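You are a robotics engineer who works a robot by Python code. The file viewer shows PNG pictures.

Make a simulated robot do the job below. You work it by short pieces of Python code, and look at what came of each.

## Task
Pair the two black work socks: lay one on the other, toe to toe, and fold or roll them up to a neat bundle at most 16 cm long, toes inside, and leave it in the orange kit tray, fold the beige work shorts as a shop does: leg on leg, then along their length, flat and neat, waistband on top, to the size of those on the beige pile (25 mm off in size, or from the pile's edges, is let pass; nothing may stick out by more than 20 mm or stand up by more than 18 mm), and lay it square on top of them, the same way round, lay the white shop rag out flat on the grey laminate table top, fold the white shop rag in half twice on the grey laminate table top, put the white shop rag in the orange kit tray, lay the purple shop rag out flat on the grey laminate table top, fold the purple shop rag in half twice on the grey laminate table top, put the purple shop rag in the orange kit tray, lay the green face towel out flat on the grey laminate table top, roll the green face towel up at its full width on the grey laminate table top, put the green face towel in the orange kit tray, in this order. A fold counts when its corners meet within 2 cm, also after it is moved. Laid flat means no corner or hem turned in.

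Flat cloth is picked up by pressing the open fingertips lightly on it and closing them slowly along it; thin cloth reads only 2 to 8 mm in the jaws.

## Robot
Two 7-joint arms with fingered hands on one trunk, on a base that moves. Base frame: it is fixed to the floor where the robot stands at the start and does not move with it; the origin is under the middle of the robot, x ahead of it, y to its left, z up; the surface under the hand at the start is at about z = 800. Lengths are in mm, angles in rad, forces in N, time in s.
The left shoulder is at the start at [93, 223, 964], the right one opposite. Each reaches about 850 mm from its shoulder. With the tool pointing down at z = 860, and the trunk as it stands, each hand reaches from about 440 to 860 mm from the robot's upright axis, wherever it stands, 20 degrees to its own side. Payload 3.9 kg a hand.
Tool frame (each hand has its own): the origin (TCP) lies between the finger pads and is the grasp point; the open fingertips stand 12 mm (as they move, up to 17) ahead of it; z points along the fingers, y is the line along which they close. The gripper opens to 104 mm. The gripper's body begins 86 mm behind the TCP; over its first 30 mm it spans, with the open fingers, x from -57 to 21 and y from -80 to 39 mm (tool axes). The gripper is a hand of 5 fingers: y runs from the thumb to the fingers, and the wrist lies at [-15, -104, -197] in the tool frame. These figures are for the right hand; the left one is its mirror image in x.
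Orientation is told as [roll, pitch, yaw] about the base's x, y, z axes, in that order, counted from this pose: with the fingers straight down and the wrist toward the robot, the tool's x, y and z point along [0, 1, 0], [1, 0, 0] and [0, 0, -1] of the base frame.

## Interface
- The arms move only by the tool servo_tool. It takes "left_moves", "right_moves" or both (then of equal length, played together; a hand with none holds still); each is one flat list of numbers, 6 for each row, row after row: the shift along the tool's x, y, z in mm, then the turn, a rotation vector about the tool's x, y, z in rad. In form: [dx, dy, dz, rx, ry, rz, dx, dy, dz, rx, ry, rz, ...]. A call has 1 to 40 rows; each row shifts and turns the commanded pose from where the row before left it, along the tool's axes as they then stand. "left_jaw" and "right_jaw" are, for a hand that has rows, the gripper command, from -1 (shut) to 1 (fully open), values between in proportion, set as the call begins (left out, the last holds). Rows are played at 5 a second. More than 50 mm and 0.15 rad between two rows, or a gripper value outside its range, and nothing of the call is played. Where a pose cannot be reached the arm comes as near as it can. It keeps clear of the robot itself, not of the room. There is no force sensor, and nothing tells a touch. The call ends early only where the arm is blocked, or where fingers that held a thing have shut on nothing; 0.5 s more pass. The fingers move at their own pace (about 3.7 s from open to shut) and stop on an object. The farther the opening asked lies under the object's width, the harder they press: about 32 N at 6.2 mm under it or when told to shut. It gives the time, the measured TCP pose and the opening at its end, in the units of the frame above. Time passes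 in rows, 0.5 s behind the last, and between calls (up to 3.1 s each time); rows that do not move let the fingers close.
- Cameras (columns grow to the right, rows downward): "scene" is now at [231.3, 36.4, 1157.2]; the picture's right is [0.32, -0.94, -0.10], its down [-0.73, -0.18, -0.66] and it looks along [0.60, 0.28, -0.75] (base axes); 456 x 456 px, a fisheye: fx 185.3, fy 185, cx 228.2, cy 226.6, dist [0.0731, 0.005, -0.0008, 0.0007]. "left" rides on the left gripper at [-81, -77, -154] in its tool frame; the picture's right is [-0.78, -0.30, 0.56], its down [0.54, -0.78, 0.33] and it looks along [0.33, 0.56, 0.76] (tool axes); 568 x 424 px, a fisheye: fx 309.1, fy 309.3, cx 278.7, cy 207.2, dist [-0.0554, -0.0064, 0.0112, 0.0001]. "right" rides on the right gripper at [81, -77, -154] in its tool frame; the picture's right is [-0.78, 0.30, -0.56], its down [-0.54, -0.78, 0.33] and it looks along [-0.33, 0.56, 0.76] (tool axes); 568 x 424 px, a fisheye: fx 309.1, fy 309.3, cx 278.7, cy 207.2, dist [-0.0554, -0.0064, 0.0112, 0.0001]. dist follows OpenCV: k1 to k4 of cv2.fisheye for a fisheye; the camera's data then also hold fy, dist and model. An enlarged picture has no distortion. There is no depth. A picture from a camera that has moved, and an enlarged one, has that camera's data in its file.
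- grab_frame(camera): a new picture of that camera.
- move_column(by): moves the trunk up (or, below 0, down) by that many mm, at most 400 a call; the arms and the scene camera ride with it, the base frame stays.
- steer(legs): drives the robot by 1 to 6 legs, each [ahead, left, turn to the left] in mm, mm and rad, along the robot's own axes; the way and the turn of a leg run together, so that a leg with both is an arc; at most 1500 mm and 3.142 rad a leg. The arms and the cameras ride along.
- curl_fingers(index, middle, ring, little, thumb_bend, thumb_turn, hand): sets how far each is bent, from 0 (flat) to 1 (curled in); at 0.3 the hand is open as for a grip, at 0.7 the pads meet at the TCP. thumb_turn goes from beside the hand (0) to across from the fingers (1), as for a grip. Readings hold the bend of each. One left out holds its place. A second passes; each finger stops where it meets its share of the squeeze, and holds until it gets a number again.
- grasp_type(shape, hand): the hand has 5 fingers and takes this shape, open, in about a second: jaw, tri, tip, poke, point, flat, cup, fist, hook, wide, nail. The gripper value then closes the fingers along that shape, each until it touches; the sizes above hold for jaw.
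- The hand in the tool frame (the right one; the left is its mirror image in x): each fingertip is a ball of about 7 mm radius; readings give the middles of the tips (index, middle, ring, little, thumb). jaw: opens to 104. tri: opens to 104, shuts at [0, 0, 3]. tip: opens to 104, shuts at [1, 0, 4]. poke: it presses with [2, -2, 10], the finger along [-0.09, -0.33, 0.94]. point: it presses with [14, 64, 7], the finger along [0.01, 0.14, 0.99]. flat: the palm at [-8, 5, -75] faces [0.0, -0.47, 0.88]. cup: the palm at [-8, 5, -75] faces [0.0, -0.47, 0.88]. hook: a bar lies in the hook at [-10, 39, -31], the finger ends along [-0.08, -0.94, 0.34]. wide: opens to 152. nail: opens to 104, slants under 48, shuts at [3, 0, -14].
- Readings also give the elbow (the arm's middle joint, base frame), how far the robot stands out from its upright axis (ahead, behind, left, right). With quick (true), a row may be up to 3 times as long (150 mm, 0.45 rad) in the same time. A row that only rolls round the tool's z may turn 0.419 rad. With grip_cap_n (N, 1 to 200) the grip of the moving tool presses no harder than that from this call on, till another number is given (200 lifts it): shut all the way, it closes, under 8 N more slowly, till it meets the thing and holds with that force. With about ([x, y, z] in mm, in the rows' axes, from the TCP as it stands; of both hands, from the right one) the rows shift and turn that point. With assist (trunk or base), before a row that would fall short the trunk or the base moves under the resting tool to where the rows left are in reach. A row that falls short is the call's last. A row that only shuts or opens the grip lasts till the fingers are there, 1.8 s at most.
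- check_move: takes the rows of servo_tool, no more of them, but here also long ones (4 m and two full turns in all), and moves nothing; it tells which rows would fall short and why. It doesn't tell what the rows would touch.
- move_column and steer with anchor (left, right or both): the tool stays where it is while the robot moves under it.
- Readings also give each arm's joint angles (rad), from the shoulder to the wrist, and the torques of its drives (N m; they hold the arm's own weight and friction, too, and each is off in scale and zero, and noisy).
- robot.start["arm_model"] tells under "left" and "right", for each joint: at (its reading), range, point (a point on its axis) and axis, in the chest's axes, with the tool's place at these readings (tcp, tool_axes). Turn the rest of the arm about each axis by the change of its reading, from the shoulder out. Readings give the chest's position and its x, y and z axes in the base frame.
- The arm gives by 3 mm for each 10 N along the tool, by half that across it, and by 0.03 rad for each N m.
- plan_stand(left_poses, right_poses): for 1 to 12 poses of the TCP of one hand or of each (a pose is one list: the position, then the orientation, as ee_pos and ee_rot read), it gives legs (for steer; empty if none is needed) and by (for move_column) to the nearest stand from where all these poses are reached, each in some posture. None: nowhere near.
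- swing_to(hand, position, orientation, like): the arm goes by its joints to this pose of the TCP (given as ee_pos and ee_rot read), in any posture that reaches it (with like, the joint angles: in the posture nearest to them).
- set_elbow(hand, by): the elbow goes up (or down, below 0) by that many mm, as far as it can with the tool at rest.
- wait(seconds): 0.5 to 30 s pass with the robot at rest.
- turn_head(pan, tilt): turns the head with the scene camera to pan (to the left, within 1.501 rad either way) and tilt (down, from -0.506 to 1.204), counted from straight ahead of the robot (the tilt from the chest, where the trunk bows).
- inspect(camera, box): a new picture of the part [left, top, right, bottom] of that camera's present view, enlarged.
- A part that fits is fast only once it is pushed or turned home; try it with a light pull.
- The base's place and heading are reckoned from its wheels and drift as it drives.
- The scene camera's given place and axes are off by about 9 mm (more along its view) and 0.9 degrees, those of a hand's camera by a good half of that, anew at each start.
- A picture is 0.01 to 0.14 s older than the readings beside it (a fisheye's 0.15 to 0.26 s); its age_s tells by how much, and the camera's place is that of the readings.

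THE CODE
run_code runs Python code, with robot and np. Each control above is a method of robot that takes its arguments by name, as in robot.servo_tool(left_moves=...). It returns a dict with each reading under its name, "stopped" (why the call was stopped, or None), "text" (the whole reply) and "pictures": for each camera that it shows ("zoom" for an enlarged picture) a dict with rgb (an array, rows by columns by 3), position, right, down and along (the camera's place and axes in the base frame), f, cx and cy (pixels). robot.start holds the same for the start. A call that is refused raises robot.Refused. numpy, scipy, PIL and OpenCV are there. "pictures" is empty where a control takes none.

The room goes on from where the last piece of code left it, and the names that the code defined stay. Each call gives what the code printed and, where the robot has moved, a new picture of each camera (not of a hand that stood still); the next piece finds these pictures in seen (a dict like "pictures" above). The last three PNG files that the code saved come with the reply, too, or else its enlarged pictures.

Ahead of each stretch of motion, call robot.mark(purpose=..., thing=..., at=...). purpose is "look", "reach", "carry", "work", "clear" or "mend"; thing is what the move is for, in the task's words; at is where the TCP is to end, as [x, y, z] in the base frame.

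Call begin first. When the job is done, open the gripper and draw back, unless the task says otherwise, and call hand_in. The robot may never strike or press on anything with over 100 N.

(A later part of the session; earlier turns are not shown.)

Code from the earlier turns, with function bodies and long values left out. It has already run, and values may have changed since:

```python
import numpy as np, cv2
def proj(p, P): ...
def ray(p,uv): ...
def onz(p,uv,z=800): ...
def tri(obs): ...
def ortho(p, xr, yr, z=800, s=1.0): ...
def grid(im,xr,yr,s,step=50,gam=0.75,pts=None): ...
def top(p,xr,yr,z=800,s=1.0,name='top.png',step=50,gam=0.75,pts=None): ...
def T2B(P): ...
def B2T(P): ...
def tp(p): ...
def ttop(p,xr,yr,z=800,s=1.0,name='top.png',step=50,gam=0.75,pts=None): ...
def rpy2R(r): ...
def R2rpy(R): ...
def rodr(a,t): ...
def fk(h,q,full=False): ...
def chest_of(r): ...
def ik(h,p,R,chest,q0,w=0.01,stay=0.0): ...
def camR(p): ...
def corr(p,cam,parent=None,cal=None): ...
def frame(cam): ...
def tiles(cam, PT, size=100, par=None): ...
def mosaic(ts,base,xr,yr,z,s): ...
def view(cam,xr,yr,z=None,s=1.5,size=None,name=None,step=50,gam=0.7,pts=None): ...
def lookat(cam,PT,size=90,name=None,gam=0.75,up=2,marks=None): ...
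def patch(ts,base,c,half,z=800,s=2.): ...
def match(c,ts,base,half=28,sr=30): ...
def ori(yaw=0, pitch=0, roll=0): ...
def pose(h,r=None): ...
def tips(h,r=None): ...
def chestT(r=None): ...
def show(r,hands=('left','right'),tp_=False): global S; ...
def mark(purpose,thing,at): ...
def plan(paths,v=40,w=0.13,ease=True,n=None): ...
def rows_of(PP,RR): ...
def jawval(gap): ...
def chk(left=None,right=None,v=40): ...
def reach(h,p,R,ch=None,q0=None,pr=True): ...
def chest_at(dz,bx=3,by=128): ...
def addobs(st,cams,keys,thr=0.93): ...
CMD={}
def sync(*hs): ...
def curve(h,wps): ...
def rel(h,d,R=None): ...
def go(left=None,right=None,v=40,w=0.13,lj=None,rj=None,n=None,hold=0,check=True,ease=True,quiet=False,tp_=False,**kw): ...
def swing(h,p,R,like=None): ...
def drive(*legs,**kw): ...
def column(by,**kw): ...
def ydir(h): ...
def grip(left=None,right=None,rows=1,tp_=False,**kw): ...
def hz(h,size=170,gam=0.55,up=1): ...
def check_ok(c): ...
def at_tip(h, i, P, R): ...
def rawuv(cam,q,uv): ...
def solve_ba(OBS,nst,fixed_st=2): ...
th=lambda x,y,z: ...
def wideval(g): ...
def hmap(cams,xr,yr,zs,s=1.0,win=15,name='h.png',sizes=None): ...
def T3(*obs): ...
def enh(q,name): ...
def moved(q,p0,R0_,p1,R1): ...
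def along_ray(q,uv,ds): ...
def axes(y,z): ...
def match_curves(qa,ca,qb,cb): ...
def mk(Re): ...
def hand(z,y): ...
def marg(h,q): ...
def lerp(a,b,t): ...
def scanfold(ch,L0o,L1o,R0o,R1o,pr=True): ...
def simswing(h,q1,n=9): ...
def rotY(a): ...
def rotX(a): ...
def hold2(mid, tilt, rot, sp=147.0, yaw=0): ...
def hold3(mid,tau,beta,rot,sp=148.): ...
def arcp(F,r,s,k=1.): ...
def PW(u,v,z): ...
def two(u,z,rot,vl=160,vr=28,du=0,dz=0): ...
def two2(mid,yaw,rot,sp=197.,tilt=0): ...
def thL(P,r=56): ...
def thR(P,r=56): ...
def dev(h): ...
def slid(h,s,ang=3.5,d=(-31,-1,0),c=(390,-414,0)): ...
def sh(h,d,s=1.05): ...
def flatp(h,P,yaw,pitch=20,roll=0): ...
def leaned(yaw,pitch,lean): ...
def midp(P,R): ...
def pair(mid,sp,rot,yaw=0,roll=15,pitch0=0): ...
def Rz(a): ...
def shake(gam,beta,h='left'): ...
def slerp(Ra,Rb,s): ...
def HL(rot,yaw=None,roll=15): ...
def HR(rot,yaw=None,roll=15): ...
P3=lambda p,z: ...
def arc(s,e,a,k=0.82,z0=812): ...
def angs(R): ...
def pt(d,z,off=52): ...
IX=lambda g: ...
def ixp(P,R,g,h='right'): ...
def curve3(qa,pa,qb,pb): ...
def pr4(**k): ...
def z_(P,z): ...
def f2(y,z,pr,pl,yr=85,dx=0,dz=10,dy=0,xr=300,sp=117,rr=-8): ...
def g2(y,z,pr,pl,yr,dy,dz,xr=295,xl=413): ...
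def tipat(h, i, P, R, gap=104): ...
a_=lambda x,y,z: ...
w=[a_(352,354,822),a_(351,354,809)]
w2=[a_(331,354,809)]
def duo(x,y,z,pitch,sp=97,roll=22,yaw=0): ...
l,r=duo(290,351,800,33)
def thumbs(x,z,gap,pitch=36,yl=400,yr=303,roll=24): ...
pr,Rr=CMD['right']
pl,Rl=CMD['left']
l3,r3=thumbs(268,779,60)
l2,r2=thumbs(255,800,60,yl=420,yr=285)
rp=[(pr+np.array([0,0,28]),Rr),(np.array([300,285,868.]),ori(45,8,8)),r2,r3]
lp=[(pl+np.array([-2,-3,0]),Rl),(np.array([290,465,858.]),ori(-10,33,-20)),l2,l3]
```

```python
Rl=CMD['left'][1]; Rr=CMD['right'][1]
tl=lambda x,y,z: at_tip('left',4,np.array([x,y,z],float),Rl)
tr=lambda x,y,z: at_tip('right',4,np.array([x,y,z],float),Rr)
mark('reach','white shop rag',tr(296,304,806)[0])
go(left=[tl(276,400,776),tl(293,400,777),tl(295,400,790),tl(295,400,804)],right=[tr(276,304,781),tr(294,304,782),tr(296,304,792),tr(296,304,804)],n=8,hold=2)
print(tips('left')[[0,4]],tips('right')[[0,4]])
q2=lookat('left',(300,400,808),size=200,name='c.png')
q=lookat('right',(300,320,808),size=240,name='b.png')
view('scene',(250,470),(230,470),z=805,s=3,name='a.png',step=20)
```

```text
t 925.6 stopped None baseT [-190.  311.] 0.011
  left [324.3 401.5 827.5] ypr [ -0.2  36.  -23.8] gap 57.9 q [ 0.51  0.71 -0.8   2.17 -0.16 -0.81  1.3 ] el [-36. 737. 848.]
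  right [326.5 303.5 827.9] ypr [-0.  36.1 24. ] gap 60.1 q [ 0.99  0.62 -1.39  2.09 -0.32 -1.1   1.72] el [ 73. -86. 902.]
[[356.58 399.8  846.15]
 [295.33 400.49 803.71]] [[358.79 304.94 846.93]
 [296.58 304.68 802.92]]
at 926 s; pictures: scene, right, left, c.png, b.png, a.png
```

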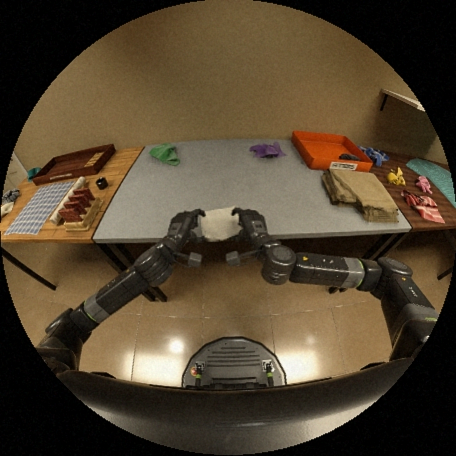

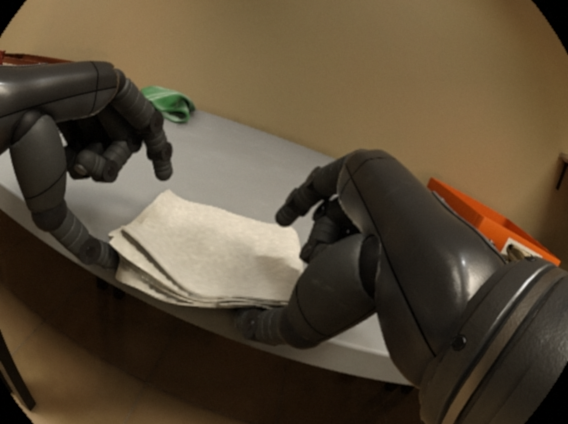

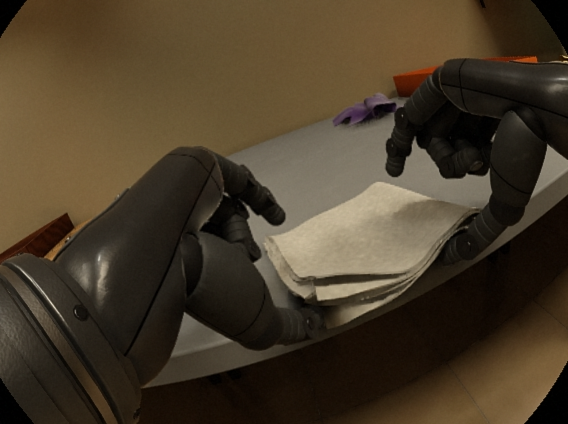

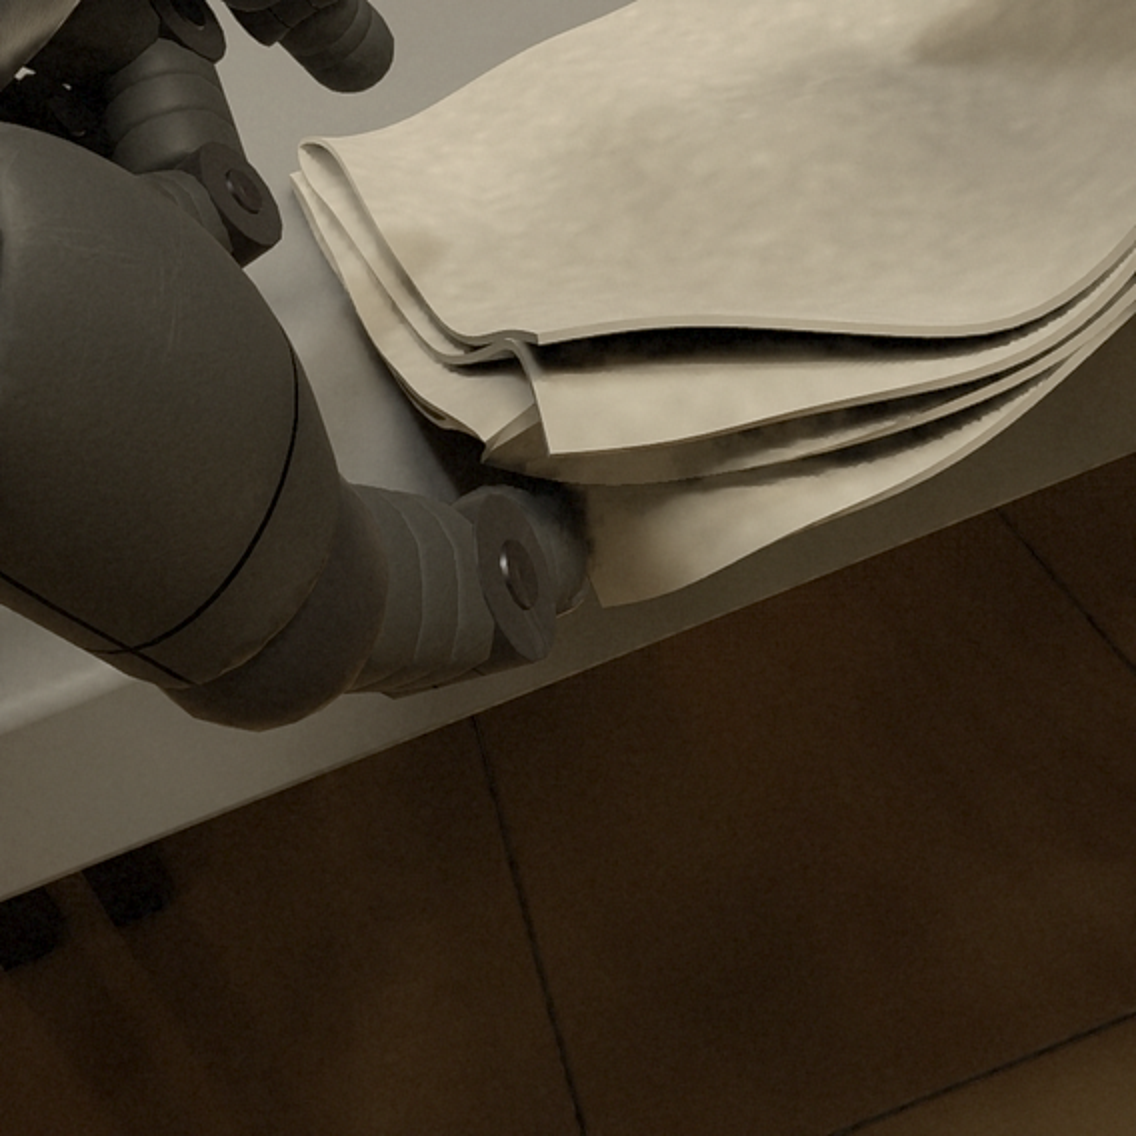

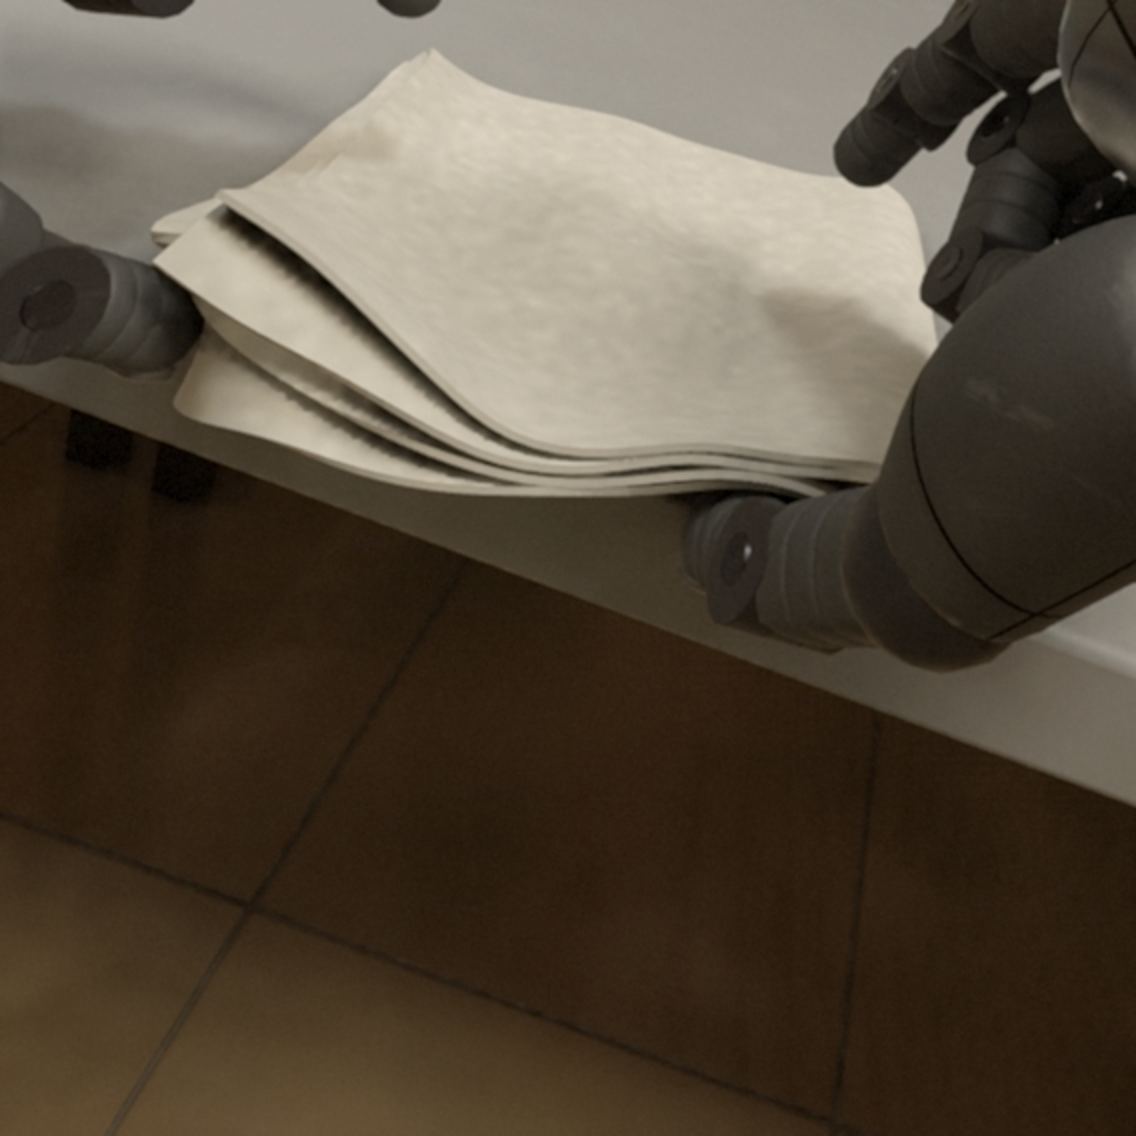

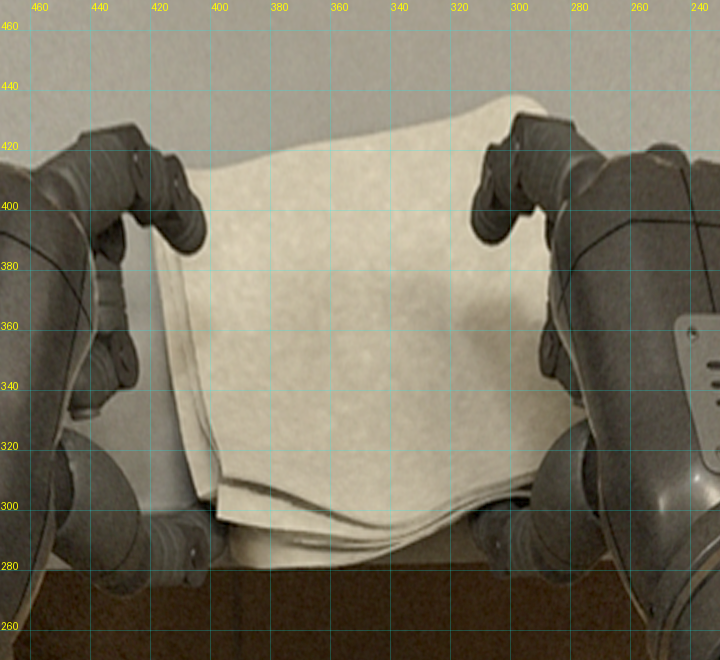

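```python
mark('mend','white shop rag',tl(270,408,776)[0])
go(left=[tl(293,404,790),tl(285,410,776),tl(268,410,774)],n=6,hold=3)
print(tips('left')[[0,4]],tips('right')[[0,4]])
q2=lookat('left',(300,400,808),size=200,name='c.png')
q=lookat('right',(300,350,808),size=240,name='b.png')
view('scene',(250,470),(230,470),z=805,s=3,name='a.png',step=20)
```

```text
t 927.5 stopped None baseT [-190.  311.] 0.011
  left [297.2 411.9 797.5] ypr [ -0.2  36.1 -23.8] gap 57.9 q [ 0.37  0.75 -0.78  2.19 -0.3  -0.74  1.36] el [-71. 745. 842.]
[[329.46 410.19 816.22]
 [268.3  410.88 773.65]] [[358.58 305.23 847.63]
 [296.37 304.97 803.62]]
at 928 s; pictures: scene, left, c.png, b.png, a.png
```

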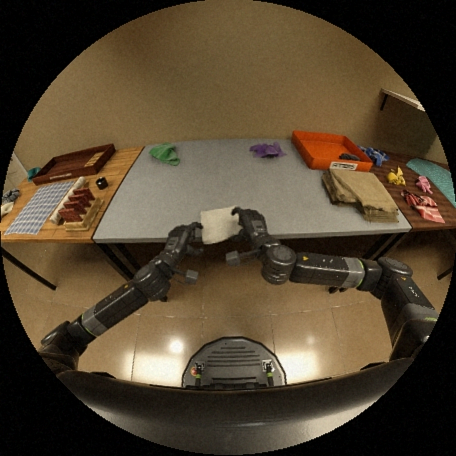

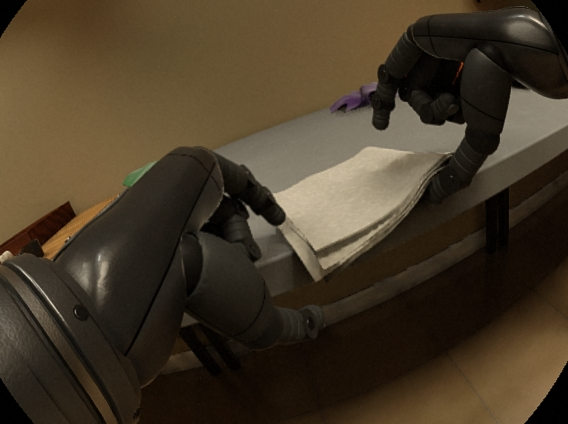

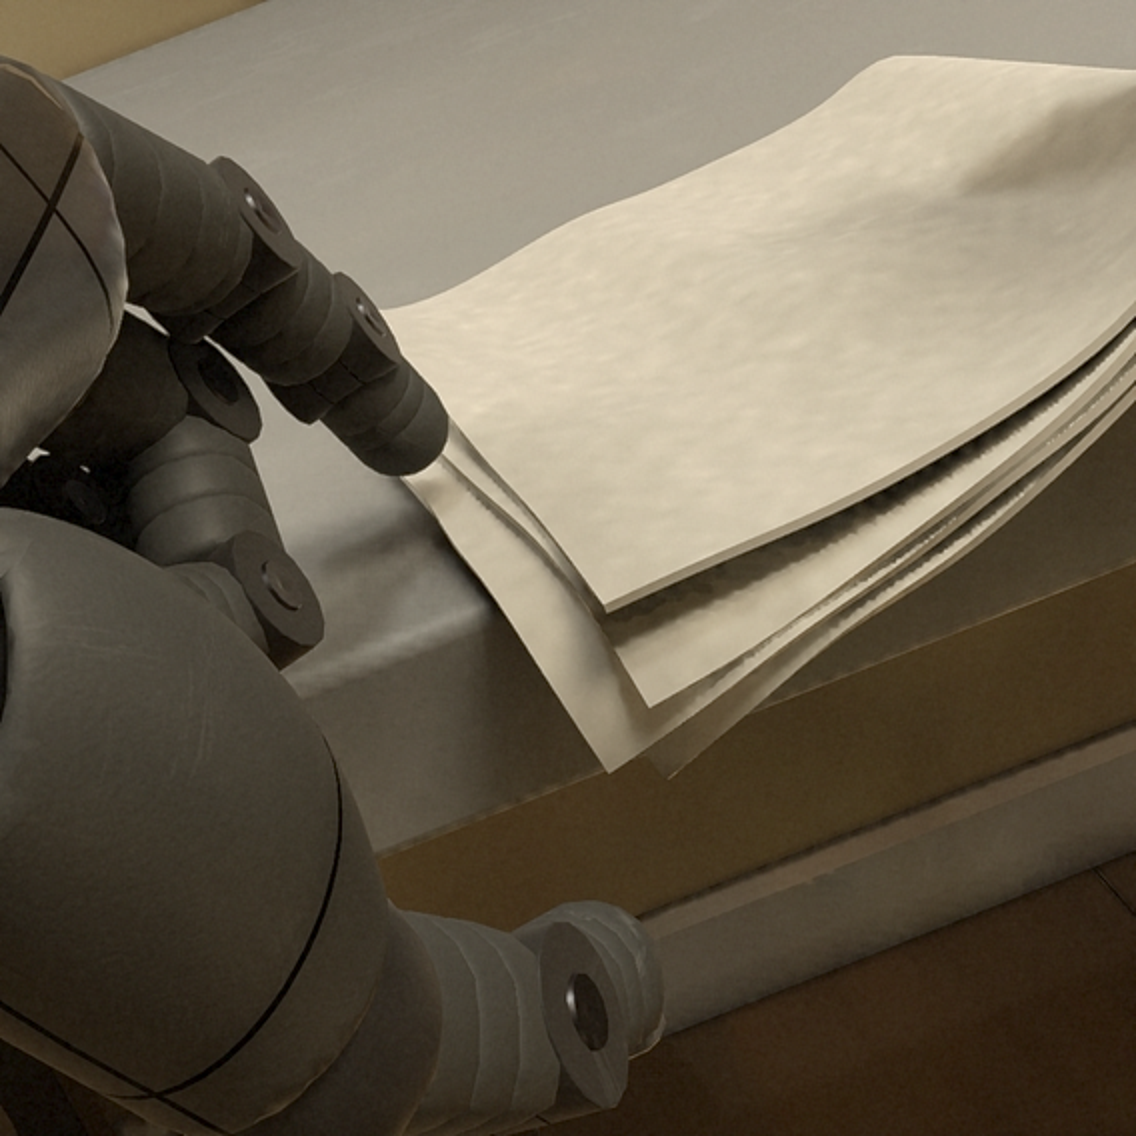

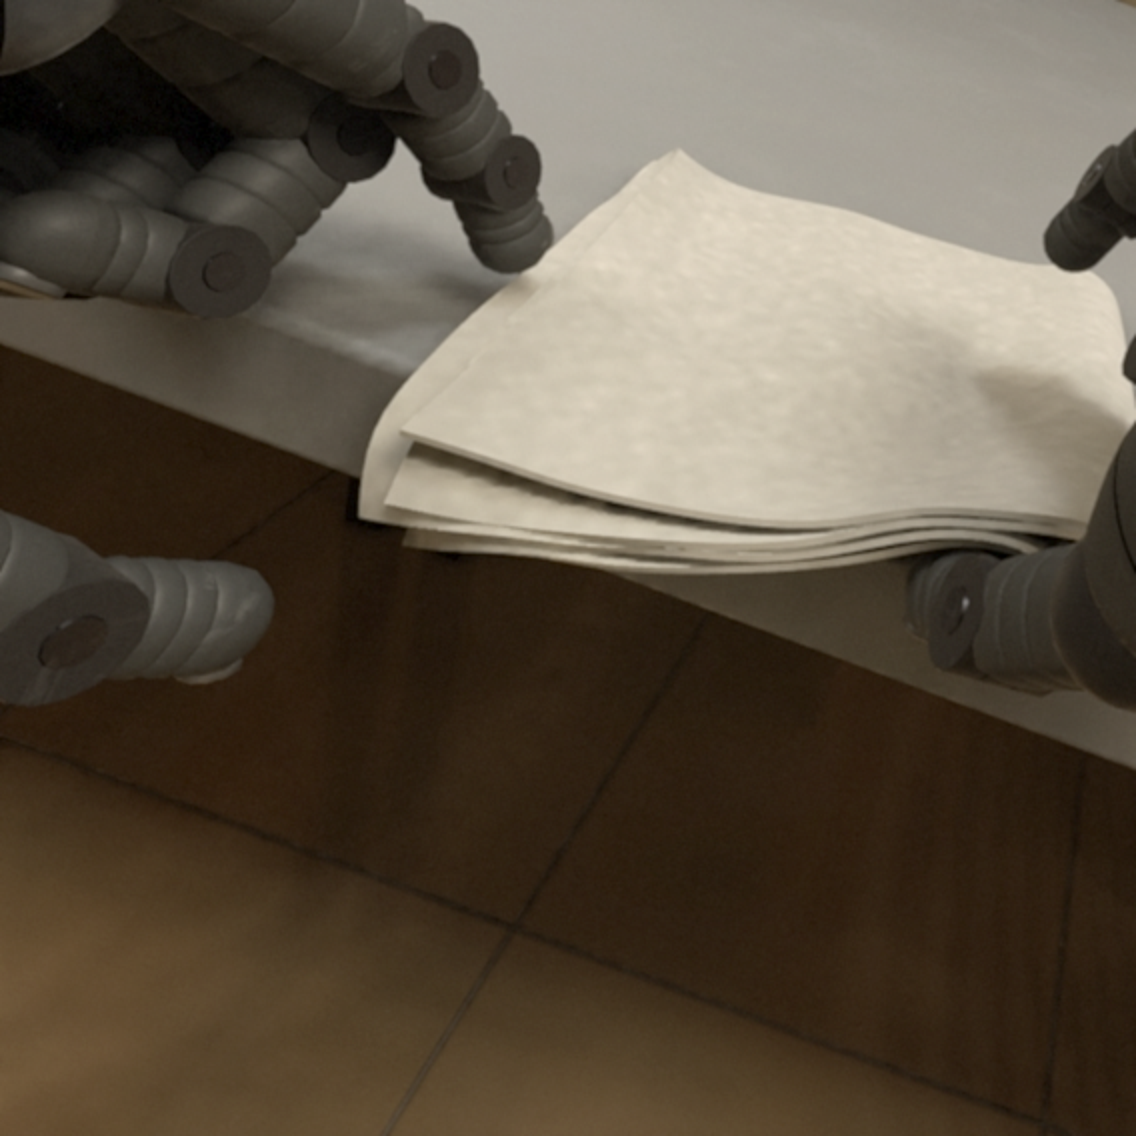

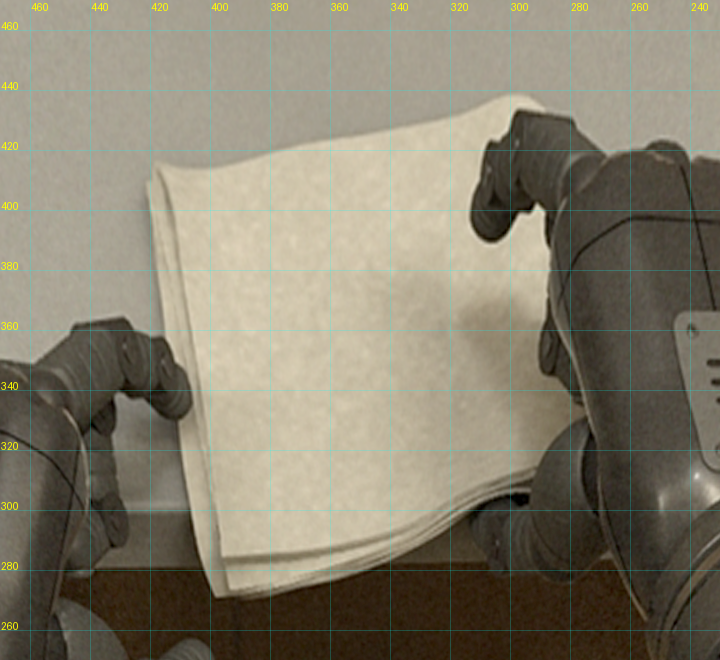

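```python
for nm,a,b in (('D',(609,772),(360,516)),('A',(670,778),(404,545)),('C',(650,707),(386,504)),('B',(607,610),(402,432))):
    print(nm,T3((q2,a),(q,b)))
qq=lookat('left',(295,310,808),size=150,name='c.png')
qs=lookat('scene',(300,310,808),size=80,name='a.png')
```

```text
[286.7 402.4 783.5] [1. 1.]
D [286.69 402.36 783.47]
[289.2 395.8 777.9] [0.9 0.9]
A [289.23 395.79 777.86]
[283.  395.6 792.2] [1.1 1.1]
C [282.96 395.61 792.2 ]
[285.6 396.4 804.4] [0.9 0.9]
B [285.58 396.38 804.42]
at 928 s; pictures: c.png, a.png
```

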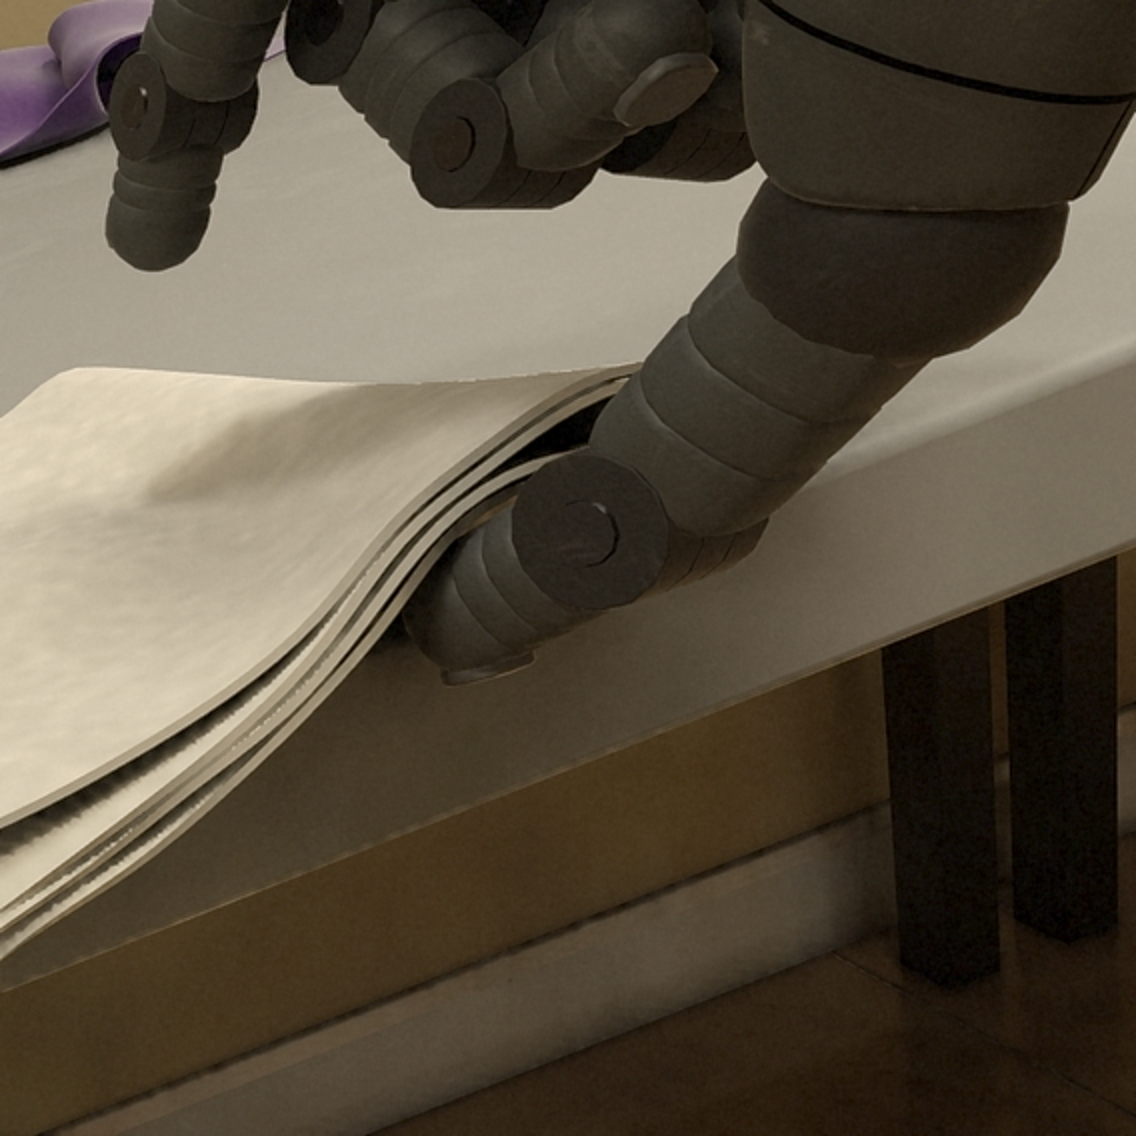

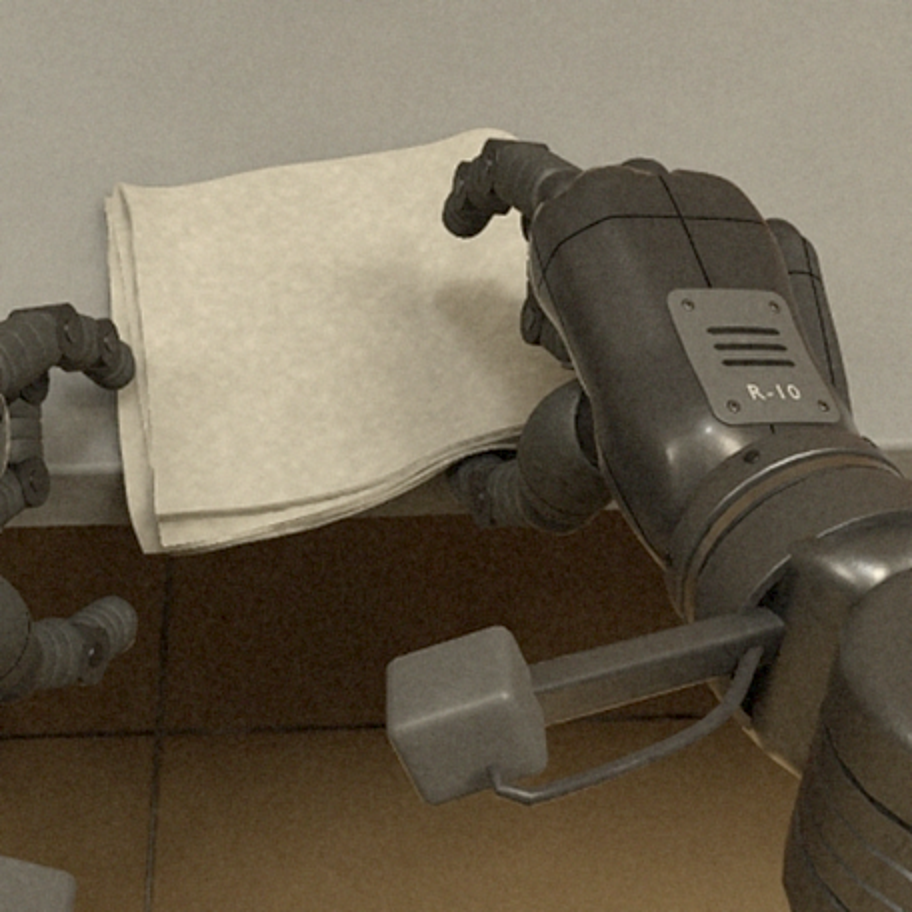

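```python
pr,Rr=CMD['right']; pl,Rl=CMD['left']; u=Rr[:,1]
mark('reach','white shop rag',pr-10*u)
il=lambda x,y,z: at_tip('left',0,np.array([x,y,z],float),Rl)
go(left=[il(327,405,821),il(324,392,821),il(324,384,820)],right=[(pr,Rr),(pr-4*u,Rr),(pr-10*u,Rr)],n=9,hold=5,rj=-1,grip_cap_n=9)
print(tips('left')[[0,4]],tips('right')[[0,4]])
qq=lookat('left',(300,340,808),size=240,name='c.png')
q=lookat('right',(300,350,808),size=260,name='b.png')
view('scene',(250,470),(230,470),z=805,s=3,name='a.png',step=20)
```

```text
t 930.8 stopped None baseT [-190.  311.] 0.011
  left [291.4 386.1 801.3] ypr [ -0.2  36.1 -23.8] gap 57.9 q [ 0.38  0.67 -0.81  2.2  -0.32 -0.81  1.32] el [-65. 725. 827.]
  right [317.1 303.9 822.2] ypr [ 0.1 36.  24. ] gap 2.0 q [ 0.97  0.62 -1.4   2.11 -0.35 -1.11  1.73] el [ 68. -88. 897.]
[[323.69 384.41 820.02]
 [262.53 385.1  777.45]] [[315.95 307.27 820.83]
 [301.5  304.93 807.03]]
at 931 s; pictures: scene, right, left, c.png, b.png, a.png
```

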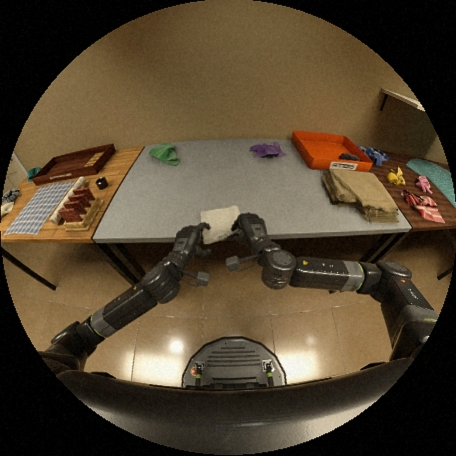

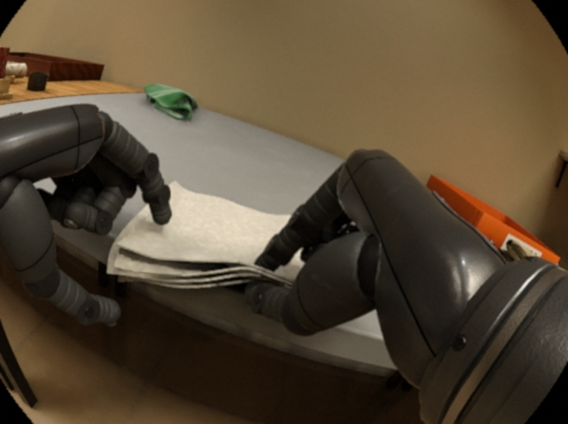

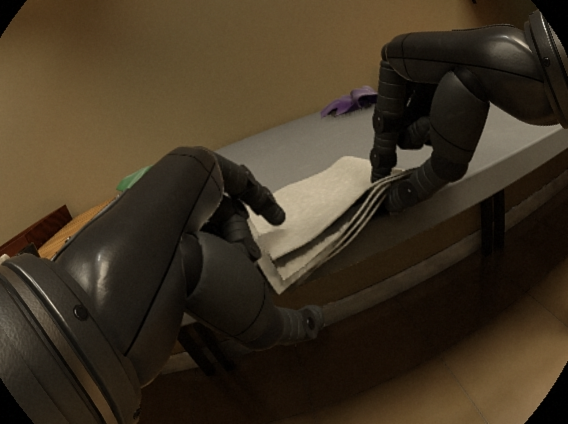

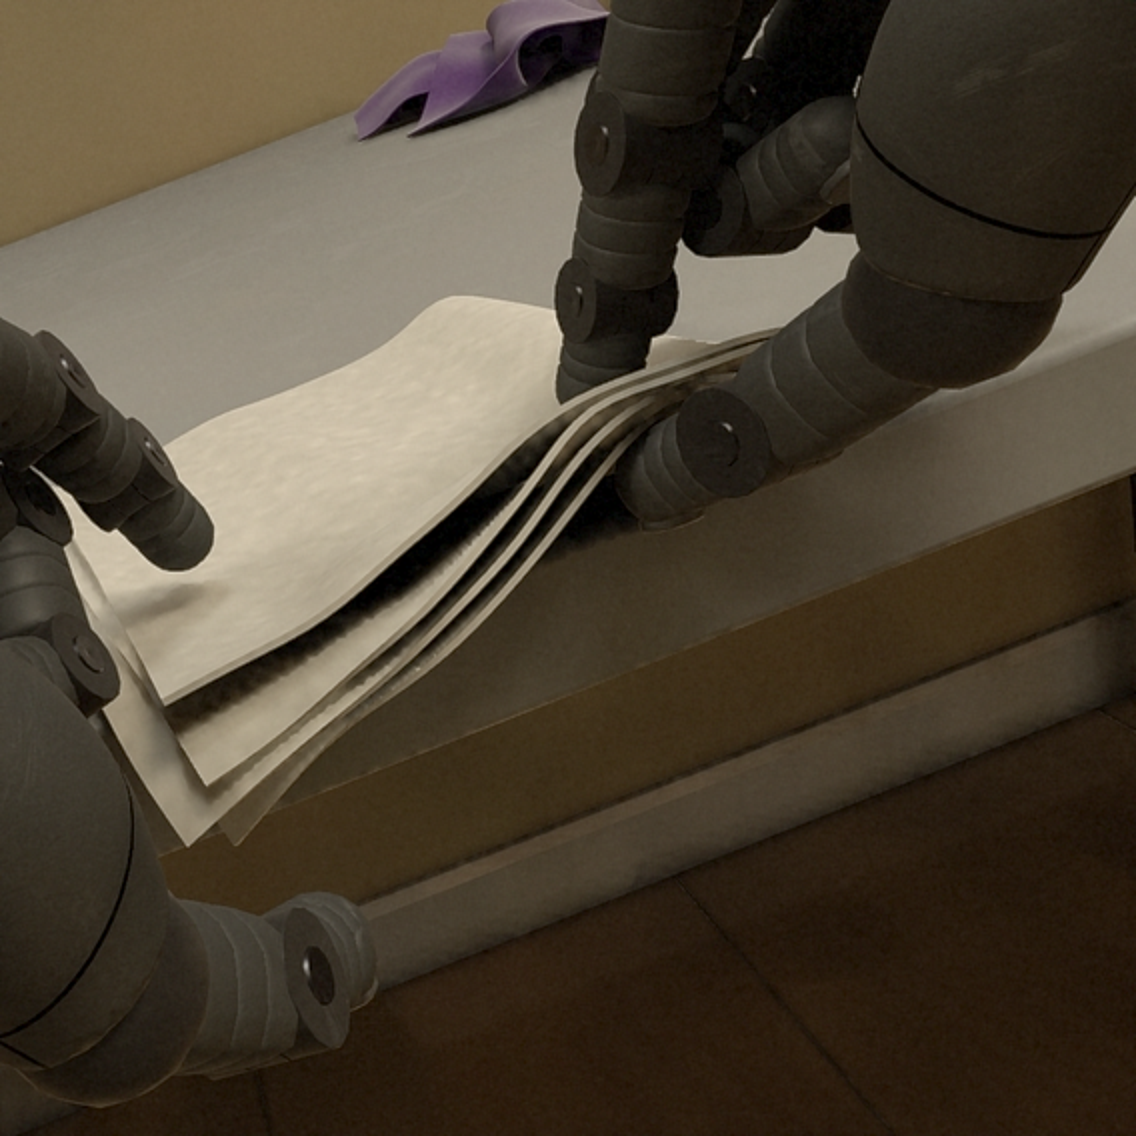

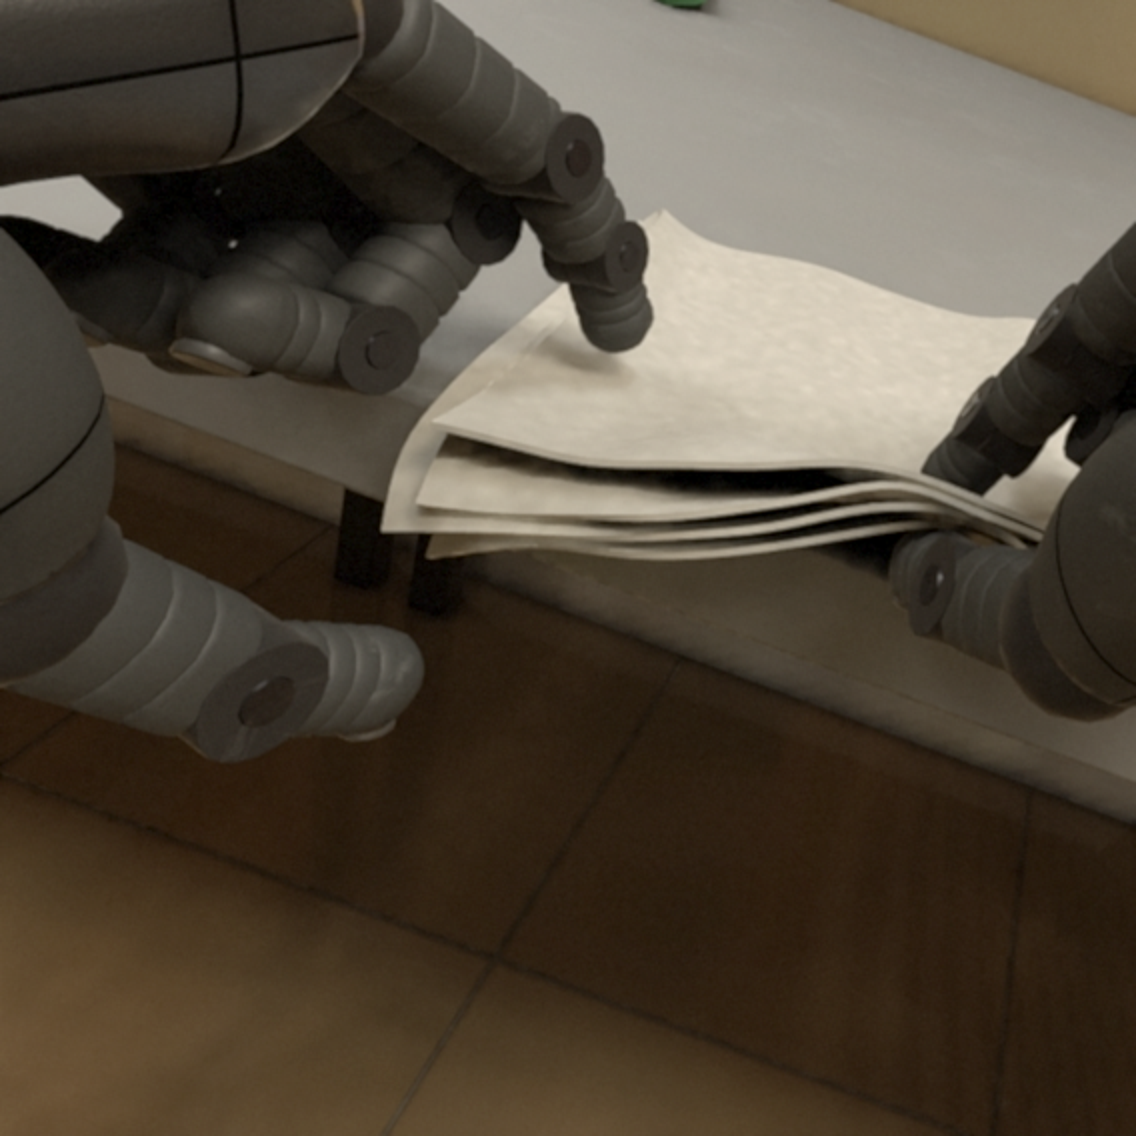

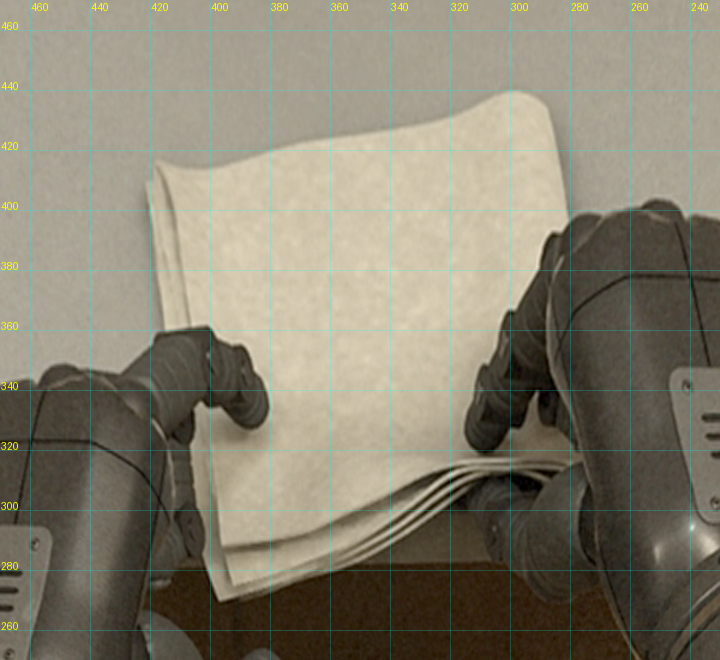

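```python
Rl=CMD['left'][1]
il=lambda x,y,z: at_tip('left',0,np.array([x,y,z],float),Rl)
mark('mend','white shop rag',il(343,385,809)[0])
w=[il(327,382,809.3)]; w2=[il(343,385,809)]
go(left=w,n=3,hold=1,quiet=True,grip_cap_n=200); print(tips('left')[0])
go(left=w2,n=4,hold=2); print(tips('left')[[0,4]])
qq=lookat('left',(300,360,808),size=240,name='c.png')
q=lookat('right',(300,370,808),size=220,name='b.png')
view('scene',(250,470),(230,470),z=805,s=3,name='a.png',step=20)
```

```text
[327.76 382.31 809.83]
t 933.3 stopped None baseT [-190.  311.] 0.011
  left [310.6 387.1 791.4] ypr [ -0.3  36.3 -23.8] gap 59.0 q [ 0.42  0.66 -0.82  2.12 -0.31 -0.76  1.34] el [-56. 722. 827.]
[[342.11 385.5  810.19]
 [281.82 386.15 767.43]]
at 933 s; pictures: scene, left, c.png, b.png, a.png
```

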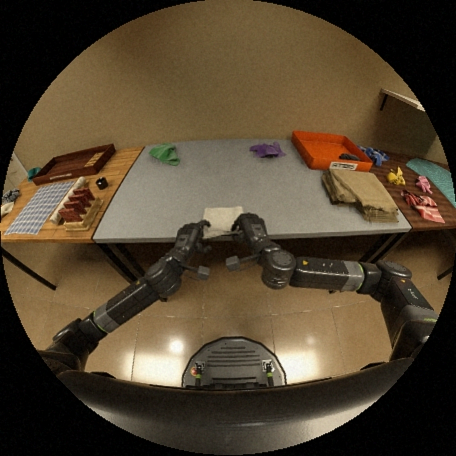

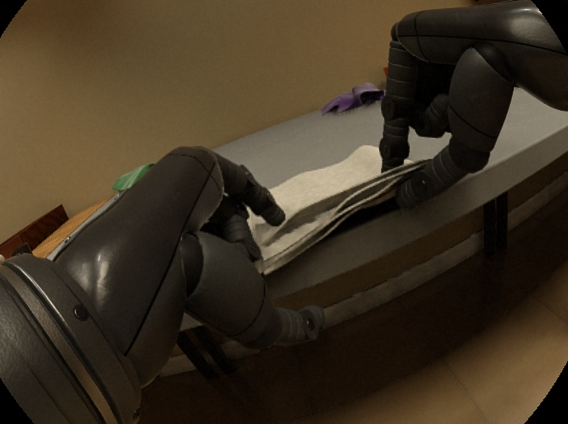

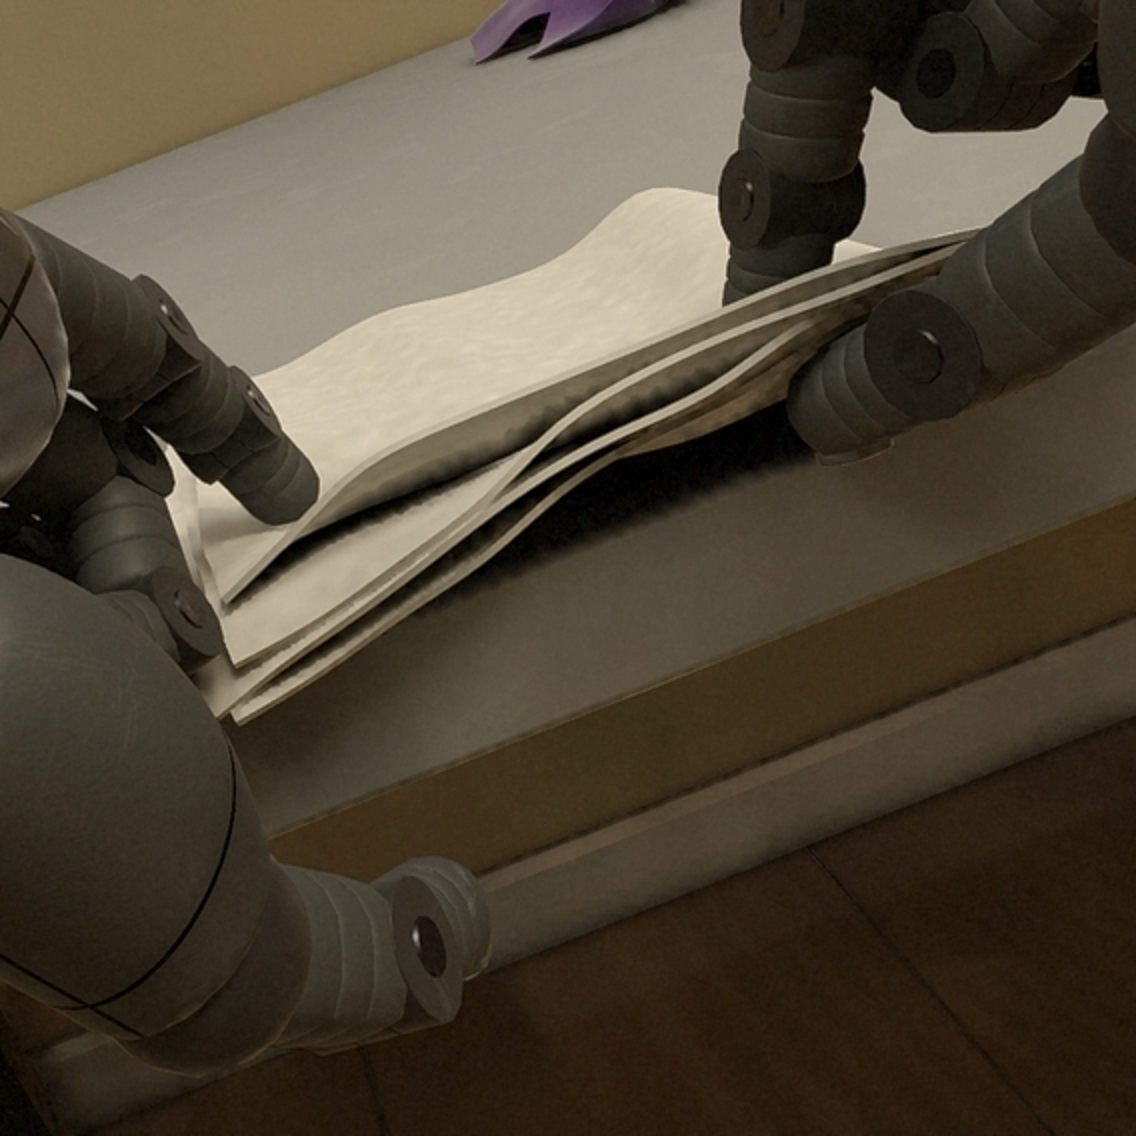

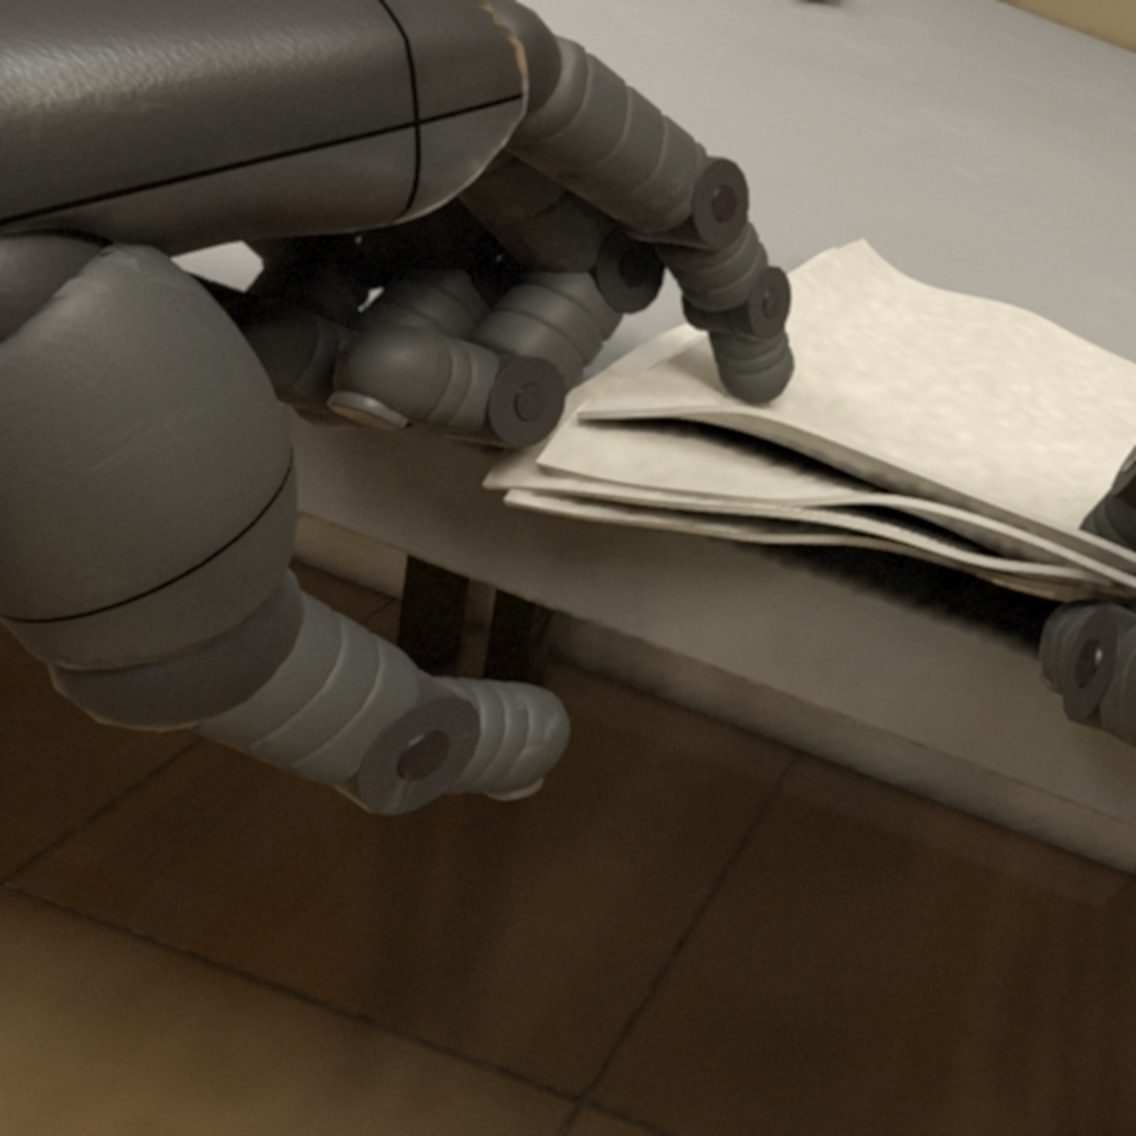

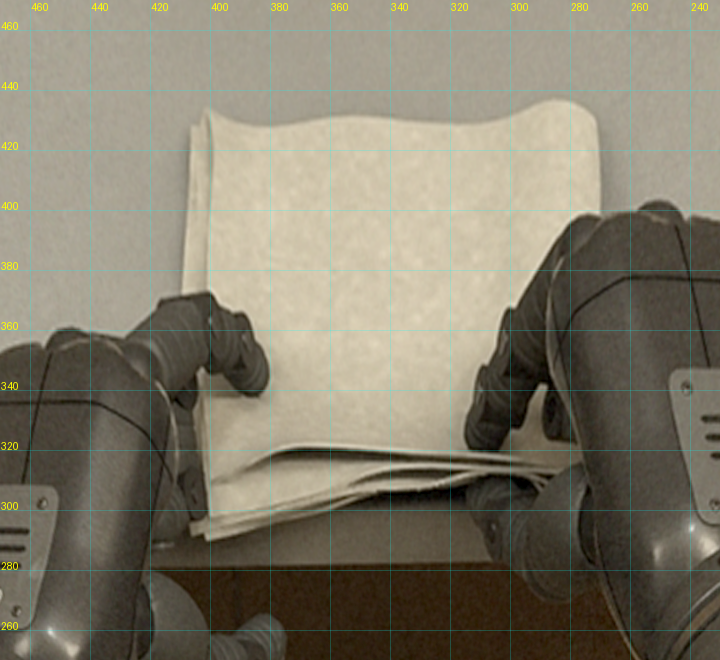

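```python
pl,Rl=CMD['left']; pr,Rr=CMD['right']
mark('reach','white shop rag',pl+np.array([6,0,14]))
go(left=[(pl+np.array([-5,0,0]),Rl)],right=[(pr+np.array([-4,0,0]),Rr)],n=2,quiet=True)
go(left=[(pl+np.array([-5,0,9]),Rl),(pl+np.array([6,-1,14]),Rl)],n=4,hold=3)
print(tips('left')[[0,4]])
qq=lookat('left',(300,370,805),size=200,name='c.png')
q=lookat('right',(300,370,805),size=200,name='b.png')
```

```text
t 935.8 stopped None baseT [-190.  311.] 0.011
  left [317.3 386.4 804.4] ypr [ -0.2  36.  -23.8] gap 59.4 q [ 0.46  0.66 -0.82  2.13 -0.26 -0.79  1.31] el [-46. 721. 831.]
[[349.35 385.22 822.86]
 [288.34 385.37 780.61]]
at 936 s; pictures: scene, right, left, c.png, b.png
```

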